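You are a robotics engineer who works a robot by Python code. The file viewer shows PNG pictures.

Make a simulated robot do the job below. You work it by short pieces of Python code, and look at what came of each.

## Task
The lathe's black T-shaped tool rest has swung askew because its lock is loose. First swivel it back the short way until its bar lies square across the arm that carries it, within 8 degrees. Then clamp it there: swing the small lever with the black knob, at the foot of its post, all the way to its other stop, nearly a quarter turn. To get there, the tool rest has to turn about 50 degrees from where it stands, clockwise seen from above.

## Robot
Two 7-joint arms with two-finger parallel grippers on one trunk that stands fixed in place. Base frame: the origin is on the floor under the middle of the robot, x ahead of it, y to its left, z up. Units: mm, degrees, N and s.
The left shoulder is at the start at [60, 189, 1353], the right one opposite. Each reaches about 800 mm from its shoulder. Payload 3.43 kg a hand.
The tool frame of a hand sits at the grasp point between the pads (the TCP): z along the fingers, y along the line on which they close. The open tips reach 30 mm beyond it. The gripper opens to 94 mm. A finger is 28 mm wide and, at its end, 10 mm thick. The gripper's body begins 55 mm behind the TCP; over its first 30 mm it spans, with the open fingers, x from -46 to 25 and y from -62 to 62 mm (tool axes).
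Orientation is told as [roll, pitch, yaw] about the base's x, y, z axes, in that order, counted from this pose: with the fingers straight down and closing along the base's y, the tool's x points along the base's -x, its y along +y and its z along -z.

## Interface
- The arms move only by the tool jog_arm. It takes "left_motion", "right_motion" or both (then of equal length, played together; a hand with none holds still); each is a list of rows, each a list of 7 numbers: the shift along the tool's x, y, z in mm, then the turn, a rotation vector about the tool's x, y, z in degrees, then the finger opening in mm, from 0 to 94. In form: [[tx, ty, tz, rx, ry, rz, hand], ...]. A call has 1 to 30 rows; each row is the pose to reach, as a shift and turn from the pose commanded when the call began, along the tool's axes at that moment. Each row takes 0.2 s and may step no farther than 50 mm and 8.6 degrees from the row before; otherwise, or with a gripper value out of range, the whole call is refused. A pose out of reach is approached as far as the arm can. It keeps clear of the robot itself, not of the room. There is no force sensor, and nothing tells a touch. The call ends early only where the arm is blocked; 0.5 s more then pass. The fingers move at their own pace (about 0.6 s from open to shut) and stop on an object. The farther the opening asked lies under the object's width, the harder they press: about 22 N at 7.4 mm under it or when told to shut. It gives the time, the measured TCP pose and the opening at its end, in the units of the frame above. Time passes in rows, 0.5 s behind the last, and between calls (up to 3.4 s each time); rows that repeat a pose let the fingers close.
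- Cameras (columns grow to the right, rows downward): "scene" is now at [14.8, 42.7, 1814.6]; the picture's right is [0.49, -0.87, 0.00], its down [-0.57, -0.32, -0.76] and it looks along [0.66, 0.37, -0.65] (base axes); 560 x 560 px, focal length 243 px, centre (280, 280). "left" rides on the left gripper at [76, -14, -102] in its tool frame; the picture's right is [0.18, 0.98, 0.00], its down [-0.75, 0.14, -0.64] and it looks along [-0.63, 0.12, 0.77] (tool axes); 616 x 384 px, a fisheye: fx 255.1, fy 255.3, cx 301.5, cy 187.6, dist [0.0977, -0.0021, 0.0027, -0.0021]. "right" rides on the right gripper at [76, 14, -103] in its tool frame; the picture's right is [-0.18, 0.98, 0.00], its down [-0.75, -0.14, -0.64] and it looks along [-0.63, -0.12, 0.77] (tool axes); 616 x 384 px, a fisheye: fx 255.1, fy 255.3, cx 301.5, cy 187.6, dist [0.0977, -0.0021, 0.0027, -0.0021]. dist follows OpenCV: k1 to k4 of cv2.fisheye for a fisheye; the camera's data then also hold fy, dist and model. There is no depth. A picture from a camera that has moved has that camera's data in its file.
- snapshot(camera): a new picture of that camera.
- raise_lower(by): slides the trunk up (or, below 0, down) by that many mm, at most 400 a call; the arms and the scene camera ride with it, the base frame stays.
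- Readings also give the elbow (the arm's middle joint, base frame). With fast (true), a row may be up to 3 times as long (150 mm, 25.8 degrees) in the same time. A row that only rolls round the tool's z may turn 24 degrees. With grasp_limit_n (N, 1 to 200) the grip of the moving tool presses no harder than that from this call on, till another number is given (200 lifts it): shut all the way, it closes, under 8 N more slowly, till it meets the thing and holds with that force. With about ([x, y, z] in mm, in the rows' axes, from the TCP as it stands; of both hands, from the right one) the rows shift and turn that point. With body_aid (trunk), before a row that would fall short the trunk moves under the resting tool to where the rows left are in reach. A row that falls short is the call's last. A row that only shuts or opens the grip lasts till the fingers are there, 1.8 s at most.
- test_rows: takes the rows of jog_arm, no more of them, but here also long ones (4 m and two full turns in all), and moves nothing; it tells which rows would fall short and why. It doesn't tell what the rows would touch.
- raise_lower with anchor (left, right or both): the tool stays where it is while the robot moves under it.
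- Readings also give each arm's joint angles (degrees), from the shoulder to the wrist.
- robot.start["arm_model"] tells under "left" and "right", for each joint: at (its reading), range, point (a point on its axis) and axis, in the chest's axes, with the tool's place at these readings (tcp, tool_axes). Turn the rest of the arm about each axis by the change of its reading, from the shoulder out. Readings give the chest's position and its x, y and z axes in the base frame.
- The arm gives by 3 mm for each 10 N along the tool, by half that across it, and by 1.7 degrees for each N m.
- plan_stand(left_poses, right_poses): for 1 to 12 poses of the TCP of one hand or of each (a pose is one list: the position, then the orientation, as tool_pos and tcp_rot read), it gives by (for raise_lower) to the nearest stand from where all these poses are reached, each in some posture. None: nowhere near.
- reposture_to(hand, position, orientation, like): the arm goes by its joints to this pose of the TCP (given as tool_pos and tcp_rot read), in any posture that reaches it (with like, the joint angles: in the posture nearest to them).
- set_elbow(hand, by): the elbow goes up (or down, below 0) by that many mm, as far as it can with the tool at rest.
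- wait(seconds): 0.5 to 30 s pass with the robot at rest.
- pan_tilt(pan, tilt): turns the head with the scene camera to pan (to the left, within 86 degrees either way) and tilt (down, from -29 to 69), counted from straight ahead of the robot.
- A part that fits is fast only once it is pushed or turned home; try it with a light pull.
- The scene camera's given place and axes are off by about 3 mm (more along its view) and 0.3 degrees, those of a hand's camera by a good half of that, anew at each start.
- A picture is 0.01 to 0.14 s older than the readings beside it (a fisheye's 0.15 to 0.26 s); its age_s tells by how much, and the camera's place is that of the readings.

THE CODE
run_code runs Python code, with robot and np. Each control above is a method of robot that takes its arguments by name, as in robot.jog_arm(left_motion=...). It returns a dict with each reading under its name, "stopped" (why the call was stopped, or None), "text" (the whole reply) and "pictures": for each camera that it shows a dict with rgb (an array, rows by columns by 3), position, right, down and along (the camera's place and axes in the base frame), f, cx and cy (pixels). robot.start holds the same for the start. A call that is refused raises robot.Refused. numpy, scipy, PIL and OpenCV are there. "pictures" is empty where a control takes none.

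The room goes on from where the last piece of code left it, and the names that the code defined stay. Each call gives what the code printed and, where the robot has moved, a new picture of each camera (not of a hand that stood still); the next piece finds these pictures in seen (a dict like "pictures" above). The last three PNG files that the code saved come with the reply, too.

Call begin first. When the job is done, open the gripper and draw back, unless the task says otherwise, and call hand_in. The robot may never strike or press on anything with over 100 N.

Request:
begin()

```text
The code runs in /workdir/runs/start0.
time_s: 0.0
left_tool_pos: [283.9, 333.2, 1289.3]
left_tcp_rot: [-0.1, 0.0, -0.1]
left_grip_width: 94.0
left_joint angles: [32.7, -0.2, 7.1, 129.0, 0.0, 44.1, -32.7]
left_elbow: [104.3, 214.5, 1661.9]
right_tool_pos: [284.6, 28.3, 1302.4]
right_tcp_rot: [-0.1, 0.1, -0.1]
right_grip_width: 93.9
right_joint angles: [-44.0, 7.5, 3.6, 120.1, 0.0, 48.7, 44.0]
right_elbow: [123.0, -129.0, 1661.6]
trunk travel left (down, up): [-925.0, 65.0]
chest position: [0.1, 1.3, 1353.0]
chest axes: [[1.0, 0.0, -0.0005], [0.0, 1.0, -0.0008], [0.0005, 0.0008, 1.0]]
head pan, tilt: [29.1, 40.8]
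at 0 s; pictures: scene, right, left
```

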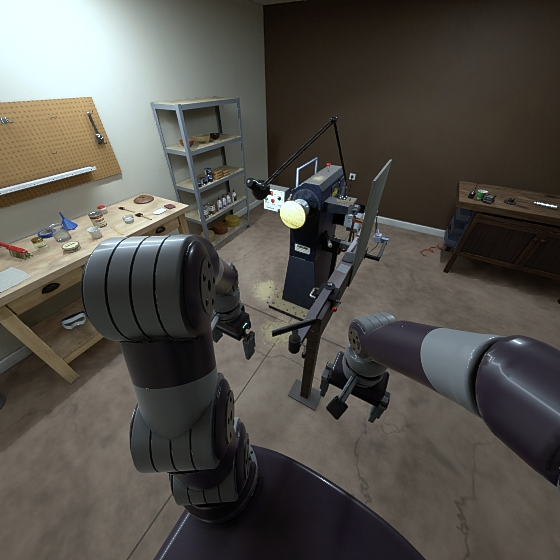

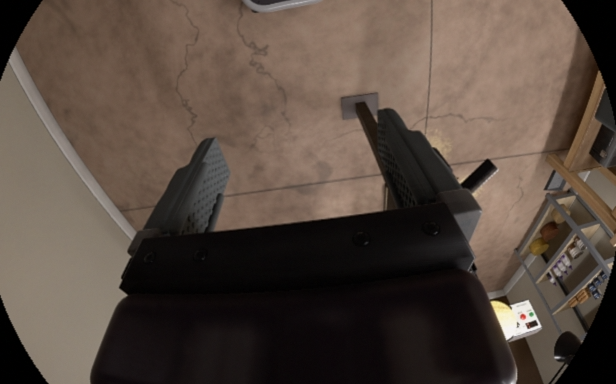

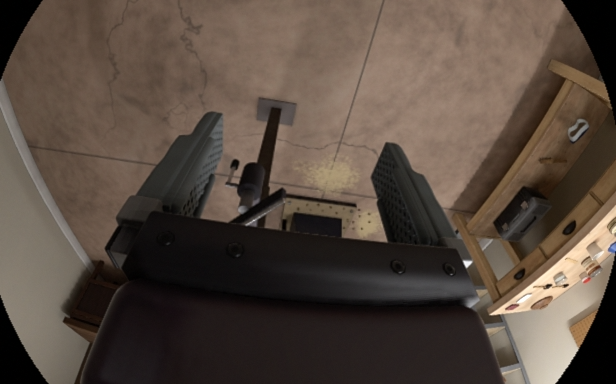

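```python
from PIL import Image
import cv2, json
s=robot.start
print(s.keys())
for k,v in s.items():
    if k not in('pictures',): print(k, v)
for c,p in s['pictures'].items():
    print(c,{k:v for k,v in p.items() if k!='rgb'})
def crop(rgb,x0,y0,x1,y1,sc,name):
    im=Image.fromarray(np.asarray(rgb).astype(np.uint8)).crop((x0,y0,x1,y1)).resize((int((x1-x0)*sc),int((y1-y0)*sc)),Image.BICUBIC)
    im.save(name)
crop(s['pictures']['scene']['rgb'],230,150,410,420,4,'a.png')
crop(s['pictures']['left']['rgb'],180,80,380,260,5,'b.png')
```

```text
dict_keys(['stopped', 'text', 'time_s', 'left_tool_pos', 'left_tcp_rot', 'left_grip_width', 'left_joint angles', 'left_elbow', 'right_tool_pos', 'right_tcp_rot', 'right_grip_width', 'right_joint angles', 'right_elbow', 'trunk travel left (down, up)', 'chest position', 'chest axes', 'head pan, tilt', 'pictures', 'arm_model'])
stopped None
text time_s: 0.0
left_tool_pos: [283.9, 333.2, 1289.3]
left_tcp_rot: [-0.1, 0.0, -0.1]
left_grip_width: 94.0
left_joint angles: [32.7, -0.2, 7.1, 129.0, 0.0, 44.1, -32.7]
left_elbow: [104.3, 214.5, 1661.9]
right_tool_pos: [284.6, 28.3, 1302.4]
right_tcp_rot: [-0.1, 0.1, -0.1]
right_grip_width: 93.9
right_joint angles: [-44.0, 7.5, 3.6, 120.1, 0.0, 48.7, 44.0]
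right_elbow: [123.0, -129.0, 1661.6]
trunk travel left (down, up): [-925.0, 65.0]
chest position: [0.1, 1.3, 1353.0]
chest axes: [[1.0, 0.0, -0.0005], [0.0, 1.0, -0.0008], [0.0005, 0.0008, 1.0]]
head pan, tilt: [29.1, 40.8]
time_s 0.0
left_tool_pos [283.9, 333.2, 1289.3]
left_tcp_rot [-0.1, 0.0, -0.1]
left_grip_width 94.0
left_joint angles [32.7, -0.2, 7.1, 129.0, 0.0, 44.1, -32.7]
left_elbow [104.3, 214.5, 1661.9]
right_tool_pos [284.6, 28.3, 1302.4]
right_tcp_rot [-0.1, 0.1, -0.1]
right_grip_width 93.9
right_joint angles [-44.0, 7.5, 3.6, 120.1, 0.0, 48.7, 44.0]
right_elbow [123.0, -129.0, 1661.6]
trunk travel left (down, up) [-925.0, 65.0]
chest position [0.1, 1.3, 1353.0]
chest axes [[1.0, 0.0, -0.0005], [0.0, 1.0, -0.0008], [0.0005, 0.0008, 1.0]]
head pan, tilt [29.1, 40.8]
arm_model {'left': {'at': [32.68, -0.2, 7.12, 129.02, -0.01, 44.06, -32.68], 'range': [[-129.0, 129.0], [-18.0, 155.0], [-26.0, 95.0], [2.0, 147.0], [-164.0, 164.0], [-115.0, 55.0], [-172.0, 172.0]], 'point': [[59.3, 187.8, -99.4], [59.3, 187.7, 0.6], [58.7, 187.2, 159.4], [103.7, 216.0, 312.8], [175.4, 262.0, 274.8], [283.1, 331.2, 142.7], [283.1, 331.3, 72.7]], 'axis': [[-0.0005, -0.0008, 1.0], [-0.54, 0.8417, 0.0004], [-0.54, 0.8417, 0.0004], [-0.54, 0.8417, 0.0004], [-0.5856, -0.3761, 0.718], [-0.5399, 0.8417, 0.0005], [-0.0004, -0.0008, 1.0]], 'slides': [False, False, False, False, False, False, False], 'tcp': [283.2, 331.4, -62.3], 'tool_axes': [[-1.0, 0.0001, -0.0004], [0.0001, 1.0, 0.0008], [0.0004, 0.0008, -1.0]]}, 'right': {'at': [-43.97, 7.52, 3.62, 120.13, -0.01, 48.73, 43.97], 'range': [[-129.0, 129.0], [-18.0, 155.0], [-26.0, 95.0], [2.0, 147.0], [-164.0, 164.0], [-115.0, 55.0], [-172.0, 172.0]], 'point': [[59.3, -189.9, -99.7], [59.3, -190.0, 0.3], [74.1, -175.7, 157.7], [120.6, -130.9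, 306.8], [183.9, -69.8, 275.9], [283.5, 26.3, 154.7], [283.5, 26.3, 84.7]], 'axis': [[0.0005, 0.0008, -1.0], [-0.6943, 0.7196, 0.0002], [-0.6943, 0.7196, 0.0002], [-0.6943, 0.7196, 0.0002], [0.5412, 0.5224, -0.6589], [-0.6944, 0.7196, 0.0002], [0.0005, 0.0007, -1.0]], 'slides': [False, False, False, False, False, False, False], 'tcp': [283.6, 26.4, -50.3], 'tool_axes': [[-1.0, -0.0001, -0.0005], [-0.0001, 1.0, 0.0007], [0.0005, 0.0007, -1.0]]}}
scene {'position': array([  14.8,   42.7, 1814.6]), 'right': array([ 4.869e-01, -8.735e-01,  5.000e-04]), 'down': array([-0.5709, -0.3186, -0.7567]), 'along': array([ 0.6611,  0.3681, -0.6538]), 'f': 242.8, 'cx': 280.0, 'cy': 280.0, 'age_s': 0.084}
right {'position': array([ 208.5,   42.8, 1404.5]), 'right': array([ 1.844e-01,  9.828e-01, -8.000e-04]), 'down': array([ 0.753 , -0.1407,  0.6428]), 'along': array([ 0.6317, -0.1191, -0.7659]), 'f': 255.1, 'cx': 301.5, 'cy': 187.6, 'fy': 255.3, 'dist': array([ 0.0977, -0.0021,  0.0027, -0.0021]), 'model': 'fisheye', 'age_s': 0.197}
left {'position': array([ 208.2,  319.4, 1390.8]), 'right': array([-0.1833,  0.983 , -0.0015]), 'down': array([0.7535, 0.1416, 0.642 ]), 'along': array([ 0.6314,  0.1165, -0.7667]), 'f': 255.1, 'cx': 301.5, 'cy': 187.6, 'fy': 255.3, 'dist': array([ 0.0977, -0.0021,  0.0027, -0.0021]), 'model': 'fisheye', 'age_s': 0.214}
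at 0 s; pictures: a.png, b.png
```

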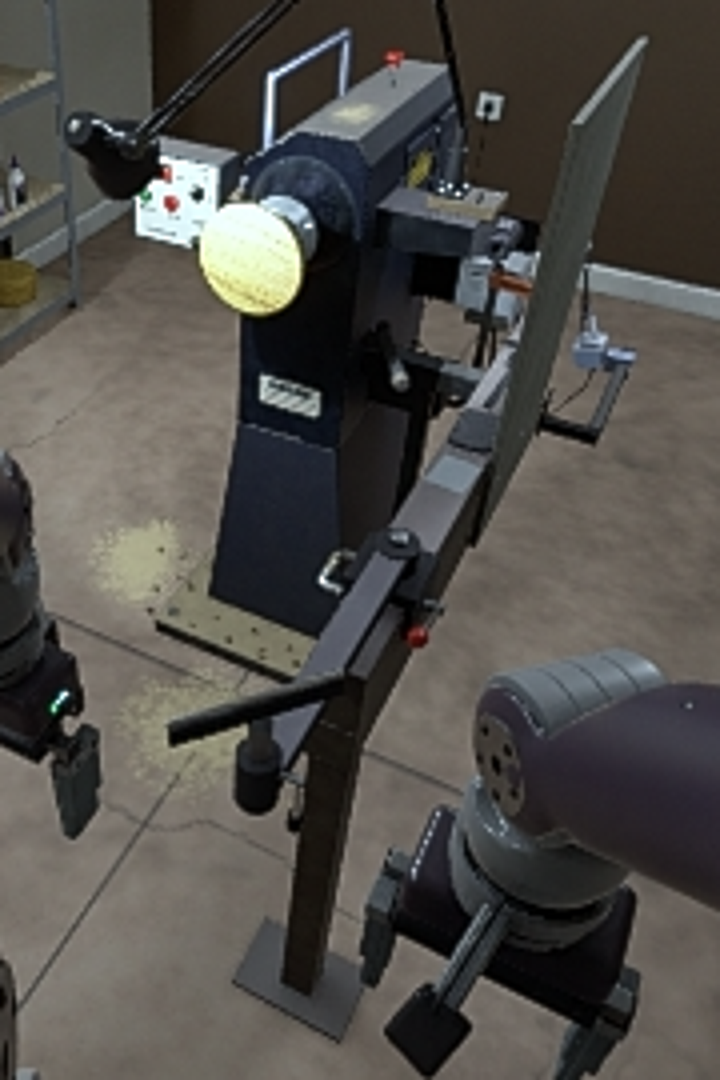

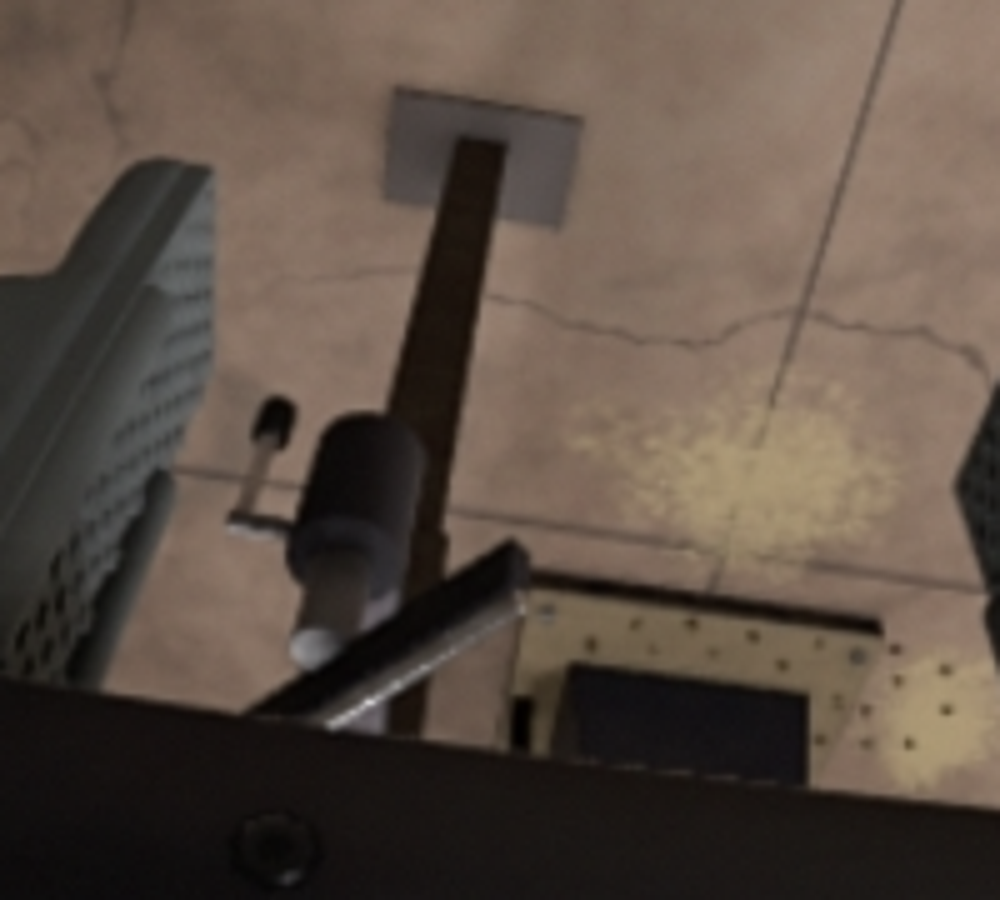

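```python
from scipy.spatial.transform import Rotation as Rot
def ray(p,u,v):
    if p.get('model')=='fisheye':
        K=np.array([[p['f'],0,p['cx']],[0,p['fy'],p['cy']],[0,0,1.]])
        xd=(u-p['cx'])/p['f']; yd=(v-p['cy'])/p['fy']; td=np.hypot(xd,yd); k=p['dist']; t=td
        for i in range(20):
            f=t*(1+k[0]*t**2+k[1]*t**4+k[2]*t**6+k[3]*t**8)-td
            df=1+3*k[0]*t**2+5*k[1]*t**4+7*k[2]*t**6+9*k[3]*t**8
            t-=f/df
        s_=np.sin(t)/max(td,1e-9)
        d=np.array([xd*s_,yd*s_,np.cos(t)])
    else:
        d=np.array([(u-p['cx'])/p['f'],(v-p['cy'])/p['f'],1.])
    w=d[0]*np.array(p['right'])+d[1]*np.array(p['down'])+d[2]*np.array(p['along'])
    return np.array(p['position'],float), w/np.linalg.norm(w)
def proj(p,X):
    X=np.asarray(X,float)-p['position']
    x,y,z=X@p['right'],X@p['down'],X@p['along']
    if p.get('model')=='fisheye':
        r=np.hypot(x,y); t=np.arctan2(r,z); k=p['dist']
        td=t*(1+k[0]*t**2+k[1]*t**4+k[2]*t**6+k[3]*t**8)
        return np.array([p['cx']+p['f']*td*x/r,p['cy']+p['fy']*td*y/r])
    return np.array([p['cx']+p['f']*x/z,p['cy']+p['f']*y/z])
def tri(obs):
    A=np.zeros((3,3));b=np.zeros(3);R=[]
    for p,u,v in obs:
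        o,d=ray(p,u,v);M=np.eye(3)-np.outer(d,d);A+=M;b+=M@o;R.append((o,M))
    X=np.linalg.solve(A,b)
    return X.round(1),[round(float(np.linalg.norm(M@(X-o))),1) for o,M in R]
def onz(p,u,v,z):
    o,d=ray(p,u,v); return o+d*(z-o[2])/d[2]
P0=s['pictures']
S,L,R=P0['scene'],P0['left'],P0['right']
print('bar end',tri([(S,230+172/4,150+733/4),(L,180+518/5,80+570/5),(R,491,165)]))
print('housing top',tri([(S,230+258/4,150+757/4),(L,180+340/5,80+560/5)]))
print('knob',tri([(S,230+294/4,150+820/4),(L,180+273/5,80+420/5)]))
print('foot',tri([(S,230+302/4,150+985/4),(L,180+482/5,80+150/5),(R,360,106)]))
```

```text
bar end (array([ 493.2,  339.7, 1068.1]), [3.3, 1.6, 2.6])
housing top (array([ 546.6,  273.1, 1011.6]), [3.9, 3.9])
knob (array([550.3, 229.1, 924. ]), [1.6, 1.6])
foot (array([831.6, 277.7, -55.2]), [10.8, 2.7, 11.7])
at 0 s; pictures: none, as the robot has not moved
```

```python
R0=np.diag([-1.,1,-1])
def rpy2R(r): return Rot.from_euler('xyz',r,degrees=True).as_matrix()@R0
def R2rpy(M): return Rot.from_matrix(M@R0.T).as_euler('xyz',degrees=True)
st={'last':s}
def upd(r):
    st['last']=r; return r
def pose(h):
    r=st['last']; return np.array(r[h+'_tool_pos'],float), rpy2R(r[h+'_tcp_rot'])
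grip={'left':94,'right':94}
def rows_for(h,wps,step=30,astep=6,start=None):
    # wps: list of (pos,R,grip)
    p0,M0=pose(h) if start is None else start
    rows=[];pc,Mc=p0,M0
    for (p,M,g) in wps:
        p=np.array(p,float)
        rv=Rot.from_matrix(Mc.T@M).as_rotvec()
        n=int(max(1,np.ceil(np.linalg.norm(p-pc)/step),np.ceil(np.degrees(np.linalg.norm(rv))/astep)))
        for i in range(1,n+1):
            pi=pc+(p-pc)*i/n; Mi=Mc@Rot.from_rotvec(rv*i/n).as_matrix()
            rows.append([*(M0.T@(pi-p0)),*np.degrees(Rot.from_matrix(M0.T@Mi).as_rotvec()),g])
        pc,Mc=p,M
    return [[float(x) for x in r] for r in rows]
def show(r,h):
    print('stopped:',r['stopped'],'| pos',r[h+'_tool_pos'],'rot',r[h+'_tcp_rot'],'grip',r[h+'_grip_width'],'q',r[h+'_joint angles'],'elbow',r[h+'_elbow'],'chest',r['chest position'])
def move(h,p,rpy=None,g=None,step=30,astep=6,M=None,**kw):
    if M is None: M=pose(h)[1] if rpy is None else rpy2R(rpy)
    if g is None: g=grip[h]
    grip[h]=g
    rows=rows_for(h,[(p,M,g)],step,astep)
    assert len(rows)<=30,len(rows)
    r=upd(robot.jog_arm(**{h+'_motion':rows},**kw)); show(r,h); return r
def test(h,wps,**kw):
    rows=rows_for(h,wps,step=kw.get('step',50),astep=kw.get('astep',8))
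    r=robot.test_rows(**{h+'_motion':rows}); print(r['text']); return r
r=move('left',[500,300,1230],[0,0,0])
print(r['text']); print(r['pictures'].keys())
```

```text
stopped: None | pos [501.8, 299.5, 1228.5] rot [-0.1, 0.1, -0.1] grip 94.0 q [14.0, 36.0, 4.4, 89.0, 0.1, 50.6, -14.0] elbow [277.4, 245.3, 1580.1] chest [1.5, 1.1, 1352.4]
time_s: 2.9
left_tool_pos: [501.8, 299.5, 1228.5]
left_tcp_rot: [-0.1, 0.1, -0.1]
left_grip_width: 94.0
left_joint angles: [14.0, 36.0, 4.4, 89.0, 0.1, 50.6, -14.0]
left_elbow: [277.4, 245.3, 1580.1]
right_tool_pos: [285.0, 28.4, 1302.0]
right_tcp_rot: [-0.1, 0.2, -0.1]
right_grip_width: 93.9
right_joint angles: [-44.1, 7.5, 3.7, 120.2, 0.0, 48.7, 44.1]
right_elbow: [122.9, -130.8, 1657.6]
left joints allow a turn about the tool's z of: [160.0, -180.0]
trunk travel left (down, up): [-925.0, 65.0]
chest position: [1.5, 1.1, 1352.4]
chest axes: [[1.0, 0.0, -0.0014], [0.0, 1.0, -0.0009], [0.0014, 0.0009, 1.0]]
head pan, tilt: [29.1, 40.8]
dict_keys([])
at 3 s; pictures: scene, left
```

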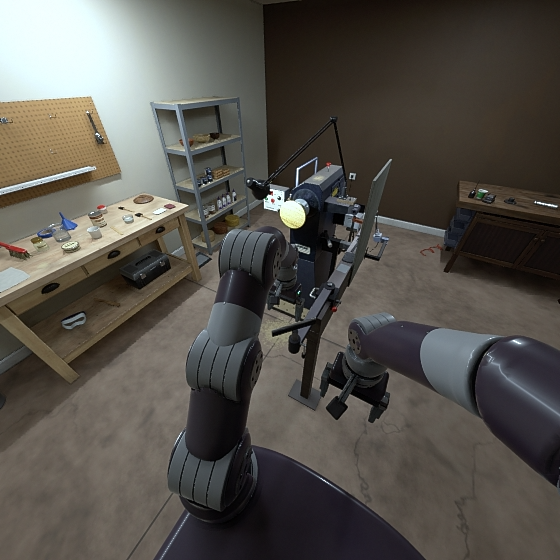

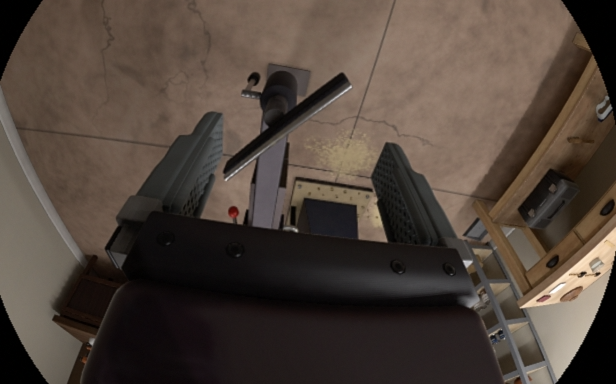

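```python
pics={'L0':L,'S0':S,'R0':R,'L1':seen['left'],'S1':seen['scene']}
def snap(c,name):
    r=robot.snapshot(camera=c); pics[name]=r['pictures'][c]; return pics[name]
def projN(p,X):
    X=np.asarray(X,float)-p['position']
    x,y,z=X@p['right'],X@p['down'],X@p['along']
    if p.get('model')=='fisheye':
        r=np.hypot(x,y)+1e-9; t=np.arctan2(r,z); k=p['dist']
        td=t*(1+k[0]*t**2+k[1]*t**4+k[2]*t**6+k[3]*t**8)
        return p['cx']+p['f']*td*x/r,p['cy']+p['fy']*td*y/r
    return p['cx']+p['f']*x/z,p['cy']+p['f']*y/z
def enh(rgb,g=0.6):
    return (255*(np.asarray(rgb)/255.)**g).astype(np.uint8)
def zoom(p,x0,y0,x1,y1,sc,name,g=0.6,pts=None):
    im=cv2.resize(enh(p['rgb'],g)[y0:y1,x0:x1],None,fx=sc,fy=sc,interpolation=cv2.INTER_CUBIC)
    im=np.ascontiguousarray(im)
    for u in range((x0//10+1)*10,x1,10):
        X=int((u-x0+0.5)*sc); cv2.line(im,(X,0),(X,6),(255,255,0),1)
        if u%20==0: cv2.putText(im,str(u),(X-12,18),0,0.4,(255,255,0),1)
    for v in range((y0//10+1)*10,y1,10):
        Y=int((v-y0+0.5)*sc); cv2.line(im,(0,Y),(6,Y),(255,255,0),1)
        if v%20==0: cv2.putText(im,str(v),(8,Y+4),0,0.4,(255,255,0),1)
    if pts is not None:
        for X in pts:
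            u,v=proj(p,X); cv2.circle(im,(int((u-x0+.5)*sc),int((v-y0+.5)*sc)),2,(0,255,0),-1)
    Image.fromarray(im).save(name)
zoom(pics['L1'],200,50,380,240,5,'a.png')
r=move('left',[610,290,1210],[0,0,0])
snap('left','L2')
zoom(pics['L2'],180,0,400,240,4,'b.png')
```

```text
stopped: None | pos [540.1, 297.1, 1221.4] rot [0.1, -0.1, 0.0] grip 94.0 q [12.6, 43.9, 1.9, 78.5, -0.1, 55.5, -12.5] elbow [301.4, 242.2, 1550.7] chest [1.1, 1.4, 1352.3]
at 4 s; pictures: scene, left, a.png, b.png
```

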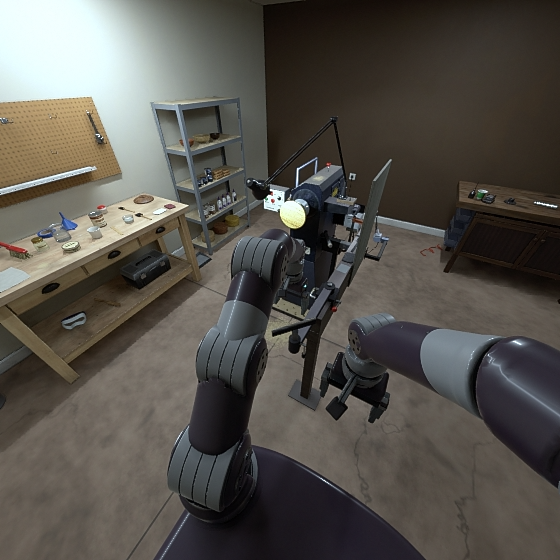

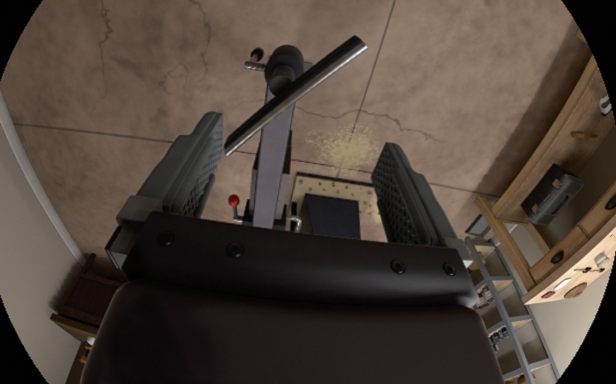

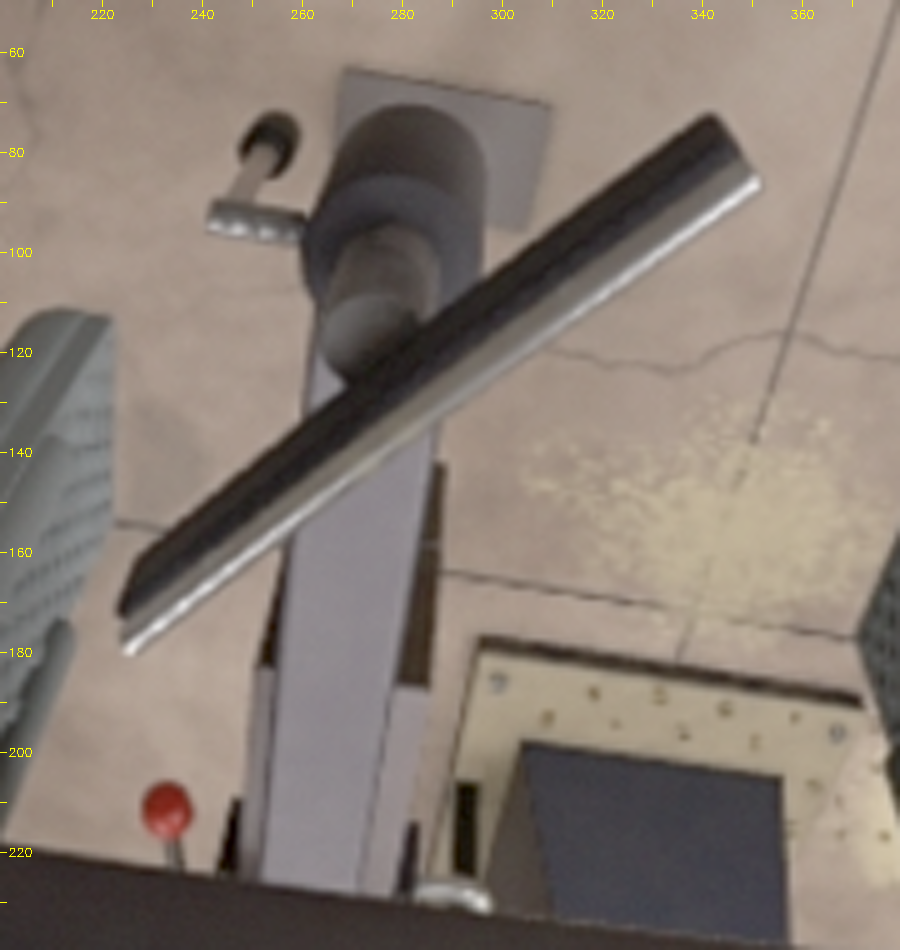

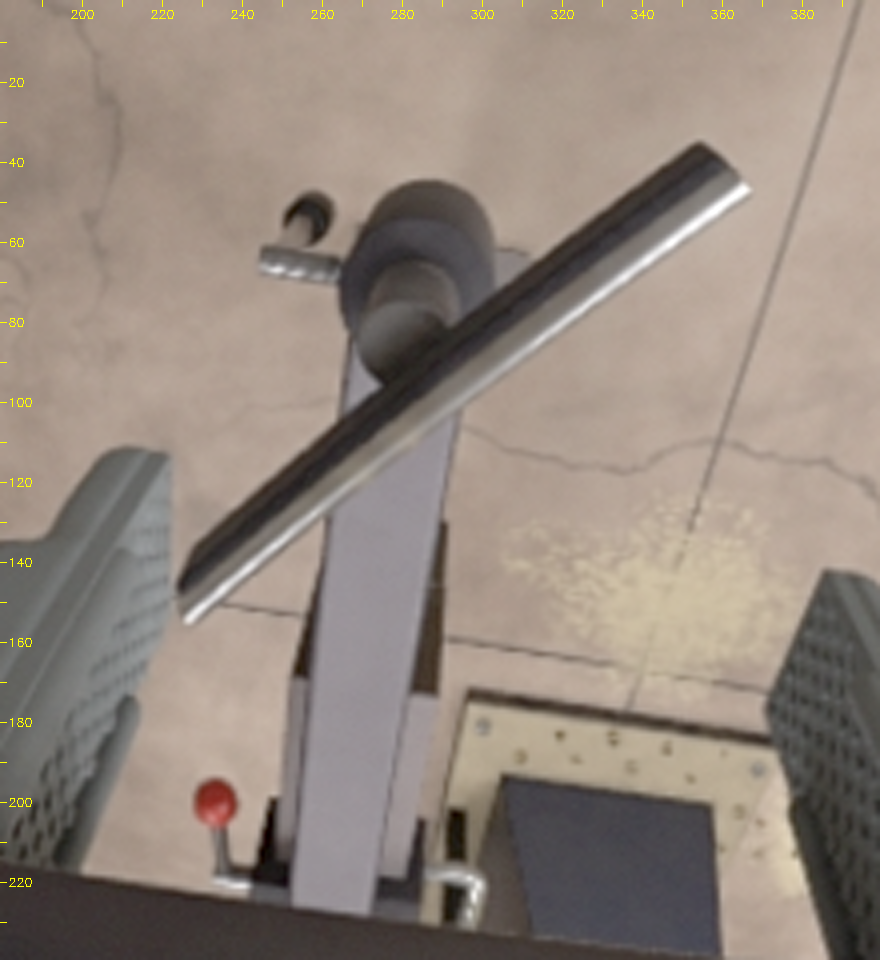

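```python
print(r['text'])
L1,L2=pics['L1'],pics['L2']
def z1(x,y): return (L1,200+x/5-.5,50+y/5-.5)
def z2(x,y): return (L2,180+x/4-.5,0+y/4-.5)
def z0(x,y): return (L,180+x/5-.5,80+y/5-.5)
def zs(x,y): return (S,230+x/4-.5,150+y/4-.5)
print('bar left top',tri([z1(757,183),z2(747,188),z0(522,597)]))
print('bar left top + scene',tri([z1(757,183),z2(747,188),z0(522,597),zs(170,724)]))
print('bar right top',tri([z1(127,652),z2(188,621),zs(341,675)]))
print('bar left bot',tri([z1(712,113),z2(700,141),z0(512,540)]))
print('lever pivot',tri([z1(210,217),z2(262,260),z0(228,521)]))
print('knob',tri([z1(269,145),z2(309,218),z0(273,422),zs(294,820)]))
print('post ball',tri([z1(372,338),z2(402,342),z0(315,648)]))
print('housing top',tri([z1(387,252),z2(411,288),z0(345,560)]))
print('red',tri([z1(167,810),z2(215,802),zs(417,637)]))
```

```text
time_s: 3.9
left_tool_pos: [540.1, 297.1, 1221.4]
left_tcp_rot: [0.1, -0.1, 0.0]
left_grip_width: 94.0
left_joint angles: [12.6, 43.9, 1.9, 78.5, -0.1, 55.5, -12.5]
left_elbow: [301.4, 242.2, 1550.7]
left hand out of reach, approached as far as the arm can: row 2 (row 2: joint 6 at its end (1 is at the shoulder); short by 16.0 mm and 0.0 degrees)
right_tool_pos: [284.1, 28.2, 1302.2]
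right_tcp_rot: [-0.1, 0.1, -0.1]
right_grip_width: 93.9
right_joint angles: [-44.1, 7.5, 3.7, 120.2, -0.1, 48.7, 44.1]
right_elbow: [121.6, -129.4, 1660.8]
left joints allow a turn about the tool's z of: [160.0, -180.0]
trunk travel left (down, up): [-925.0, 65.0]
chest position: [1.1, 1.4, 1352.3]
chest axes: [[1.0, 0.0, -0.0008], [0.0, 1.0, -0.0008], [0.0008, 0.0008, 1.0]]
head pan, tilt: [29.1, 40.8]
bar left top (array([ 490.4,  345.7, 1085.3]), [1.3, 2.5, 3.8])
bar left top + scene (array([ 491.3,  345.1, 1082.2]), [2.5, 3.8, 2.8, 3.7])
bar right top (array([ 632.9,  226.9, 1078.4]), [4.0, 2.3, 6.0])
bar left bot (array([ 484.6,  338.6, 1062.9]), [0.7, 1.4, 1.8])
lever pivot (array([550.2, 226.8, 997.9]), [0.3, 2.0, 1.7])
knob (array([550. , 230.8, 925.7]), [0.1, 2.1, 2.3, 1.2])
post ball (array([ 548.6,  275.7, 1063.5]), [1.2, 2.2, 3.3])
housing top (array([ 547.1,  276.2, 1014.3]), [0.9, 1.0, 0.4])
red (array([854.2, 206.7, 926.9]), [0.9, 0.7, 1.4])
at 4 s; pictures: none, as the robot has not moved
```

```python
def frame(z,x):
    z=np.array(z,float);z/=np.linalg.norm(z);x=np.array(x,float);x-=z*(x@z);x/=np.linalg.norm(x)
    return np.column_stack([x,np.cross(z,x),z])
def P6(p,M): return [float(v) for v in (*p,*R2rpy(M))]
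piv=np.array([550,229,998.])
def leverpose(th,back=18,rad=73,x0=(0,0,1)):
    Q=Rot.from_rotvec([0,np.radians(th),0]).as_matrix()
    return piv+Q@np.array([0,-back,-rad]), Q@frame([0,1,0],x0)
rp=[P6(*leverpose(t)) for t in (0,45,85)]
print(rp)
print(robot.plan_stand(right_poses=rp)['text'])
rp2=[P6(*leverpose(t)) for t in (0,-45,-85)]
print(robot.plan_stand(right_poses=rp2)['text'])
lp=[[555,282,1085,0,0,y] for y in (50,25,0)]
print(robot.plan_stand(left_poses=lp)['text'])
print(robot.plan_stand(left_poses=lp,right_poses=rp)['text'])
test('right',[([450,30,1100],frame([0,1,-1],[0,0,1]),94),([540,80,1000],frame([0,1,0],[0,0,1]),94)],step=400,astep=200)
```

```text
code6:10: UserWarning: Gimbal lock detected. Setting third angle to zero since it is not possible to uniquely determine all angles.
  rp=[P6(*leverpose(t)) for t in (0,45,85)]
[[550.0, 211.0, 925.0, 90.0, 90.0, 0.0], [498.381204973382, 211.0, 946.3812049733821, -90.0, 45.0, -180.0], [477.27778703930255, 211.0, 991.637630779421, -90.0, 4.999999999999981, -180.0]]
by: -400.0
code6:13: UserWarning: Gimbal lock detected. Setting third angle to zero since it is not possible to uniquely determine all angles.
  rp2=[P6(*leverpose(t)) for t in (0,-45,-85)]
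by: None
by: 0.0
by: None
right hand would fall short: row 2 (row 2: joint 6 at its end (1 is at the shoulder); short by 107.0 mm and 38.0 degrees; the last pose is in reach with the trunk moved by -100.0 mm; with body_aid the robot looks for a place from which the rows are in reach)
at 4 s; pictures: scene
```

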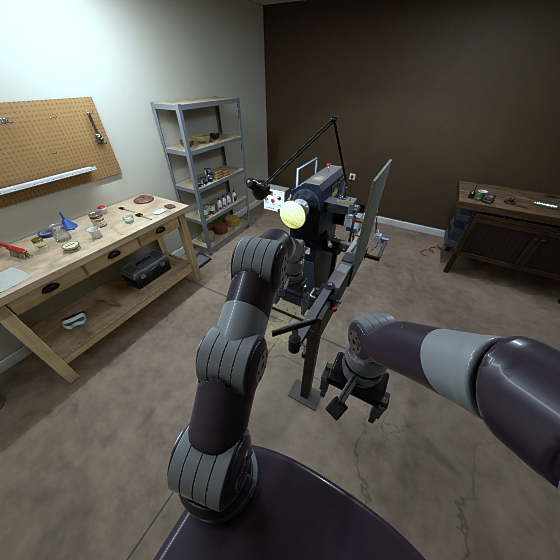

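```python
import warnings; warnings.filterwarnings('ignore')
from scipy.optimize import least_squares
AM=s['arm_model']
def fk(h,q,cz=1353.,joints=False):
    m=AM[h]; Rm=np.eye(3); t=np.zeros(3); J=[]
    for i in range(7):
        a=np.array(m['axis'][i]);a/=np.linalg.norm(a);p=np.array(m['point'][i])
        J.append(Rm@p+t+[0.5,1.3,cz])
        Q=Rot.from_rotvec(a*np.radians(q[i]-m['at'][i])).as_matrix()
        t=t+Rm@(p-Q@p); Rm=Rm@Q
    P=Rm@np.array(m['tcp'])+t+[0.5,1.3,cz]; M=Rm@np.array(m['tool_axes']).T
    return (P,M,np.array(J)) if joints else (P,M)
print(fk('left',st['last']['left_joint angles']))
def ik(h,p,M,cz,q0=None,margin=3,w=0.002):
    rg=np.array(AM[h]['range']); lo,hi=rg[:,0]+margin,rg[:,1]-margin
    if q0 is None: q0=AM[h]['at']
    q0=np.clip(np.array(q0,float),lo+1e-3,hi-1e-3)
    def f(q):
        P,Mm=fk(h,q,cz); return np.r_[P-p,Rot.from_matrix(Mm@M.T).as_rotvec()*200,w*(q-q0)]
    o=least_squares(f,q0,bounds=(lo,hi),max_nfev=60); e=np.linalg.norm(o.fun[:6]); return o.x,e
rng=np.random.default_rng(0)
def iks(h,p,M,cz,n=6):
    out=[];rg=np.array(AM[h]['range'])
    for i in range(n):
        q0=np.array(AM[h]['at']); q0[4:]=rng.uniform(rg[4:,0],rg[4:,1])
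        q,e=ik(h,p,M,cz,q0)
        if e<1: out.append(q.round(0))
    return out
for cz in (1353,1253,1100,950):
    for t in (-85,0,85):
        print(cz,t,[list(map(int,q)) for q in iks('right',*leverpose(t),cz,4)])
```

```text
(array([ 539.71798189,  296.68178208, 1225.38140487]), array([[-9.99993556e-01, -7.83705977e-04,  3.52749508e-03],
       [-7.73889871e-04,  9.99995896e-01,  2.87382823e-03],
       [-3.52981150e-03,  2.87104049e-03, -9.99990049e-01]]))
1353 -85 []
1353 0 []
1353 85 [[-25, 117, -7, 36, -69, -76, -63], [-25, 117, -7, 36, -69, -76, -63]]
1253 -85 []
1253 0 []
1253 85 [[-25, 88, 2, 66, -67, -80, -73], [-25, 83, 13, 58, -67, -79, -71], [-25, 84, 12, 59, -67, -79, -72]]
1100 -85 []
1100 0 [[-22, 85, -3, 56, -74, -76, -140]]
1100 85 [[-25, 57, 14, 79, -68, -78, -67]]
950 -85 []
950 0 [[-22, 62, -1, 68, -76, -73, -131], [-22, 58, 10, 61, -76, -73, -130]]
950 85 [[-25, 42, 2, 90, -72, -72, -52], [-25, 39, 10, 85, -72, -72, -52]]
at 4 s; pictures: none, as the robot has not moved
```

```python
def aim(a,e,roll=0):
    a=np.radians(a);e=np.radians(e)
    z=[np.cos(a)*np.cos(e),np.sin(a)*np.cos(e),-np.sin(e)]
    x=[-np.cos(a)*np.sin(e),-np.sin(a)*np.sin(e),-np.cos(e)]
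    return frame(z,x)@Rot.from_rotvec([0,0,np.radians(roll)]).as_matrix()
for a,e,p in [(70,45,(510,110,1040)),(60,45,(490,120,1040)),(80,45,(520,110,1040)),(70,40,(510,110,1050))]:
    q,er=ik('right',np.array(p,float),aim(a,e),1353,st['last']['right_joint angles']); print(a,e,p,q.round(),round(er,1))
test('right',[([510,110,1040],aim(70,45),94)],step=40,astep=6)
```

```text
70 45 (510, 110, 1040) [-22.  66.   8.  86. -69. -34.  27.] 0.0
60 45 (490, 120, 1040) [-27.  60.  16.  89. -44. -33.  15.] 0.0
80 45 (520, 110, 1040) [-20.  72.   2.  80. -89. -38.  38.] 0.0
70 40 (510, 110, 1050) [-21.  65.  10.  86. -65. -40.  22.] 0.0
every row is in reach
at 4 s; pictures: scene
```

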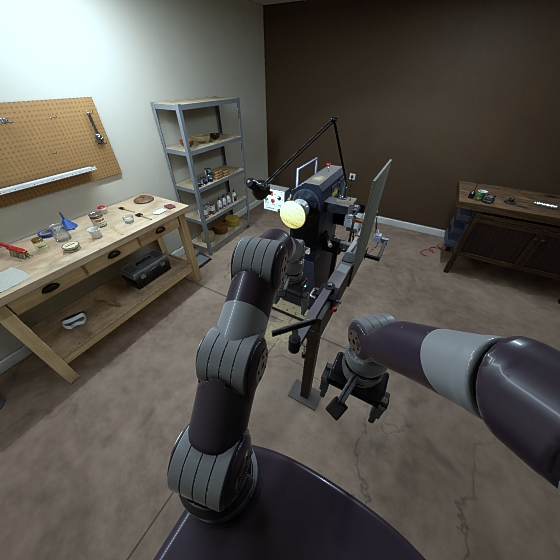

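```python
r=move('right',[510,110,1040],M=aim(70,42),step=25,astep=5)
snap('right','R1')
zoom(pics['R1'],190,40,430,260,4,'a.png')
```

```text
stopped: None | pos [511.6, 112.0, 1039.1] rot [0.0, -47.9, 69.9] grip 93.9 q [-21.6, 40.2, 79.3, 20.0, 84.1, 33.8, -119.9] elbow [267.2, -107.5, 1363.1] chest [3.5, 2.7, 1346.9]
at 8 s; pictures: scene, right, a.png
```

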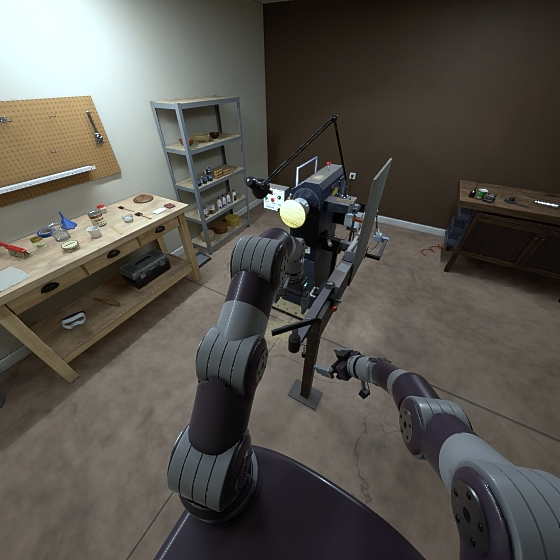

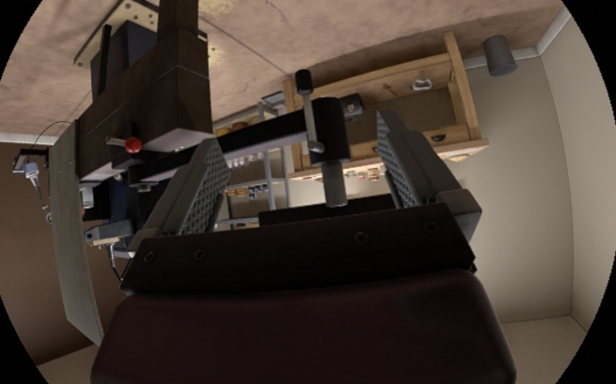

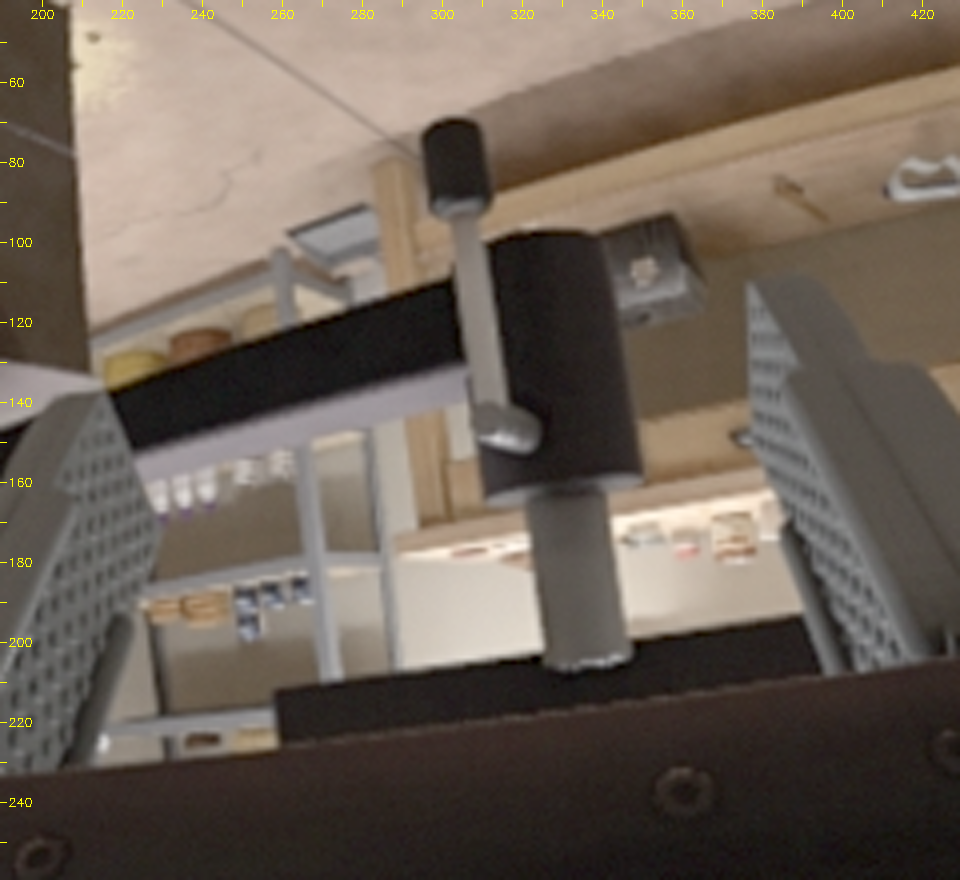

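```python
R1=pics['R1']
def zr1(x,y): return (R1,190+x/4-.5,40+y/4-.5)
print('lever stud end',tri([z1(210,217),z2(262,260),z0(228,521),zr1(492,424)]))
print('knob c',tri([z1(269,145),z2(309,218),z0(273,422),zr1(457,165)]))
print('post top',tri([z1(372,338),z2(402,342),z0(315,648),zr1(588,660)]))
print('housing top',tri([z1(387,252),z2(411,288),z0(345,560),zr1(565,492)]))
test('right',[([530,130,1075],aim(70,28),94)],step=25,astep=5)
r=move('right',[530,130,1075],M=aim(70,28),step=25,astep=5)
snap('right','R2')
zoom(pics['R2'],190,0,430,240,4,'a.png')
```

```text
lever stud end (array([551.1, 226.5, 998.5]), [1.2, 2.5, 1.8, 3.2])
knob c (array([551.5, 230.5, 926.3]), [1.5, 2.5, 2.1, 3.4])
post top (array([ 551.3,  275.1, 1061.3]), [2.5, 2.9, 3.1, 4.1])
housing top (array([ 550.2,  275.5, 1011.9]), [2.9, 2.0, 0.5, 5.0])
every row is in reach
stopped: None | pos [529.6, 128.3, 1077.4] rot [0.2, -62.4, 70.0] grip 93.9 q [-19.7, 43.9, 77.8, 17.2, 99.8, 44.0, -132.9] elbow [275.8, -112.1, 1355.9] chest [3.6, 2.3, 1354.2]
at 9 s; pictures: scene, right, a.png
```

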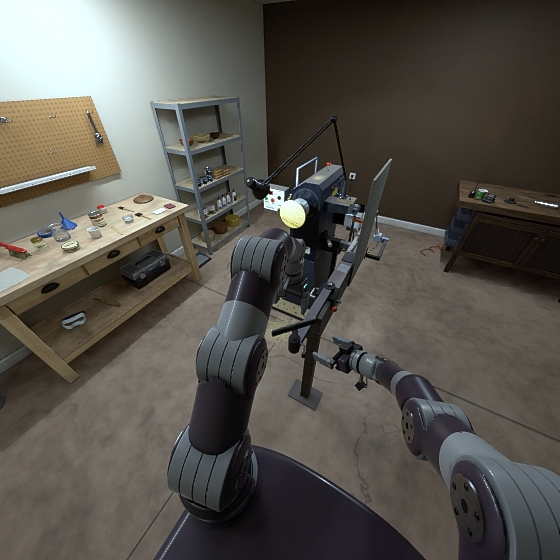

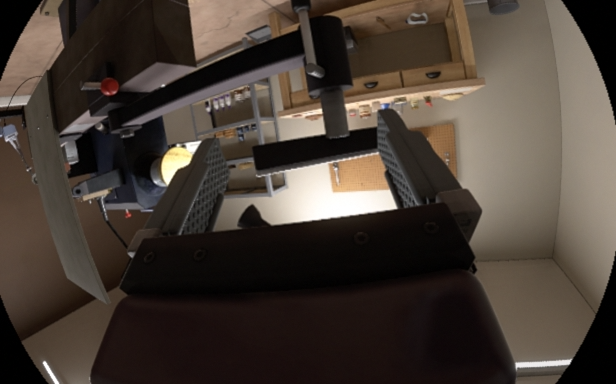

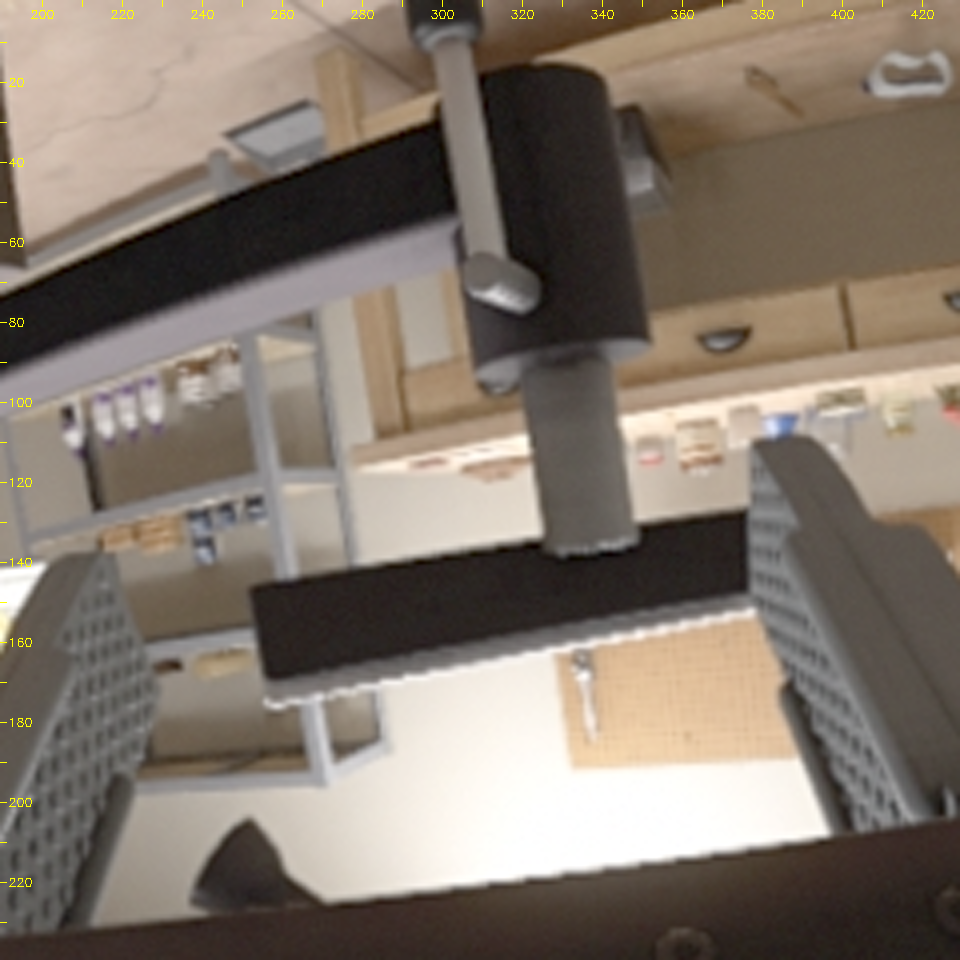

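```python
R2=pics['R2']
def zr2(x,y): return (R2,190+x/4-.5,0+y/4-.5)
print('bar right top',tri([z1(127,652),z2(188,621),zr2(270,706)]))
print('bar right mid',tri([z1(118,608),z2(178,585),zr2(262,680)]))
print('bar right bot',tri([z1(137,557),z2(195,542),zr2(250,588)]))
print('post top',tri([z1(372,338),z2(402,342),zr1(588,660),zr2(592,545)]))
print('stud end',tri([z1(210,217),z2(262,260),zr1(492,424),zr2(487,277)]))
def ortho(p,z,x0,x1,y0,y1,sc,name=None,g=0.6):
    # up = +x, right = -y
    xs=x1-(np.arange(int((x1-x0)*sc))+.5)/sc; ys=y1-(np.arange(int((y1-y0)*sc))+.5)/sc
    X,Y=np.meshgrid(xs,ys,indexing='ij'); P=np.stack([X,Y,np.full_like(X,z)],-1)
    u,v=projN(p,P); im=cv2.remap(enh(p['rgb'],g),u.astype(np.float32),v.astype(np.float32),cv2.INTER_CUBIC)
    raw=im.copy()
    for x in range((x0//20+1)*20,x1,20):
        yy=int((x1-x)*sc); cv2.line(im,(0,yy),(8,yy),(255,255,0),1); cv2.putText(im,str(x),(10,yy+4),0,0.4,(255,255,0),1)
    for y in range((y0//20+1)*20,y1,20):
        xx=int((y1-y)*sc); cv2.line(im,(xx,0),(xx,8),(255,255,0),1); cv2.putText(im,str(y),(xx-12,20),0,0.4,(255,255,0),1)
    if name: Image.fromarray(im).save(name)
    return im
print('arm top edge (from R2 at y=262)')
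for x,y in[(450,218),(300,262),(100,330),(0,368)]:
    o,d=ray(*zr2(x,y)); print((o+d*(260-o[1])/d[1]).round(1))
for x,y in[(455,252),(300,293),(100,357),(0,398)]:
    o,d=ray(*zr2(x,y)); print((o+d*(292-o[1])/d[1]).round(1))
a=ortho(L2,985,480,900,180,380,2.4); b=ortho(L1,985,480,900,180,380,2.4)
Image.fromarray(np.hstack([a,b])).save('a.png')
a=ortho(L2,1085,460,660,190,370,2.8); b=ortho(L1,1085,460,660,190,370,2.8)
Image.fromarray(np.hstack([a,b])).save('b.png')
```

```text
bar right top (array([ 629.4,  228. , 1089.9]), [0.9, 2.5, 3.0])
bar right mid (array([ 624.5,  222.7, 1081.1]), [2.0, 3.0, 4.9])
bar right bot (array([ 623.3,  222.6, 1058.6]), [1.1, 3.0, 4.1])
post top (array([ 552.3,  276.3, 1062.8]), [3.3, 3.0, 3.2, 3.4])
stud end (array([ 551.9,  227.3, 1000. ]), [2.5, 2.7, 2.4, 2.7])
arm top edge (from R2 at y=262)
[573.1 260.  975.6]
[618.8 260.  974.5]
[694.2 260.  972.7]
[741.7 260.  971.6]
[586.1 292.  975.1]
[639.3 292.  973.2]
[724.7 292.  970.9]
[779.1 292.  971.4]
at 9 s; pictures: a.png, b.png
```

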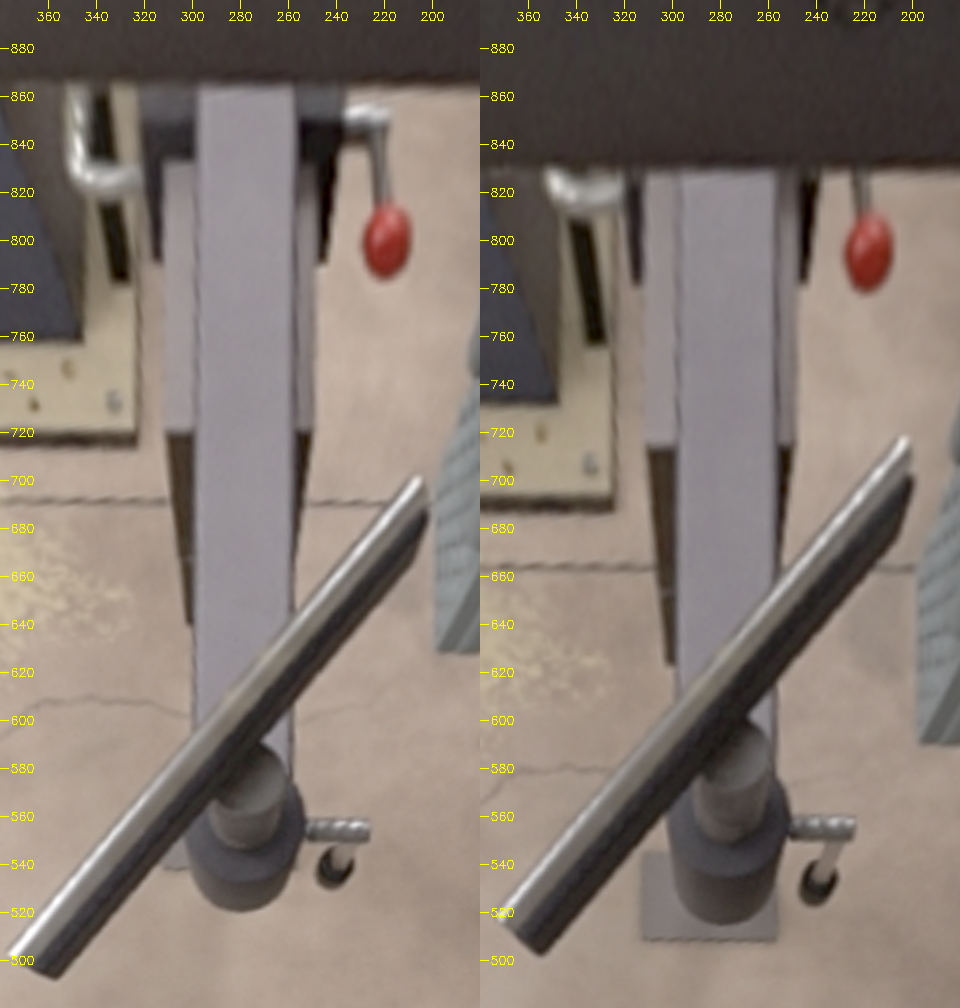

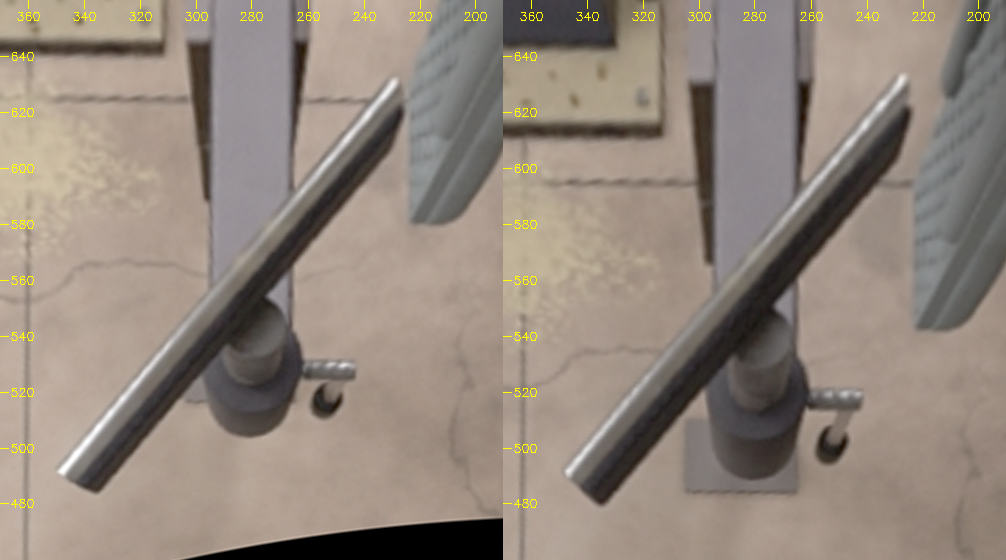

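```python
post=np.array([550.5,276.5,0])
def barpose(ang,z,off=11.5,al=45):
    a=np.radians(ang); t=-np.array([np.cos(a),np.sin(a),0]); n=np.array([-np.sin(a),np.cos(a),0])
    return post+off*n+al*t+[0,0,z], rpy2R([0,0,ang])
r=move('right',[510,80,1075],M=aim(70,28),step=25,astep=5)
p,M=barpose(-40.4,1150); print(p)
test('left',[(p,M,60),(*barpose(-40.4,1085),60),(*barpose(-65,1085),60),(*barpose(-90,1085),60),(*barpose(-90,1160),60)],step=30,astep=8)
r=move('left',p,M=M,g=60,step=20,astep=5)
snap('left','L3'); snap('right','R3')
zoom(pics['L3'],180,0,420,240,4,'a.png',pts=[barpose(-40.4,1089,15,al)[0] for al in (-92,-45,0,45,92)])
```

```text
stopped: None | pos [508.0, 80.1, 1072.7] rot [-0.5, -61.9, 70.5] grip 93.9 q [-14.2, 35.8, 86.3, 21.5, 99.4, 47.7, -138.9] elbow [259.9, -134.9, 1367.7] chest [3.6, 1.8, 1353.8]
[ 523.68415502  314.42308608 1150.        ]
every row is in reach
stopped: None | pos [522.6, 315.3, 1152.1] rot [-0.2, -0.3, -40.4] grip 60.1 q [15.3, 46.8, 6.7, 82.3, 0.3, 44.2, -55.9] elbow [315.0, 258.2, 1528.5] chest [2.8, 1.7, 1352.8]
at 13 s; pictures: scene, right, left, a.png
```

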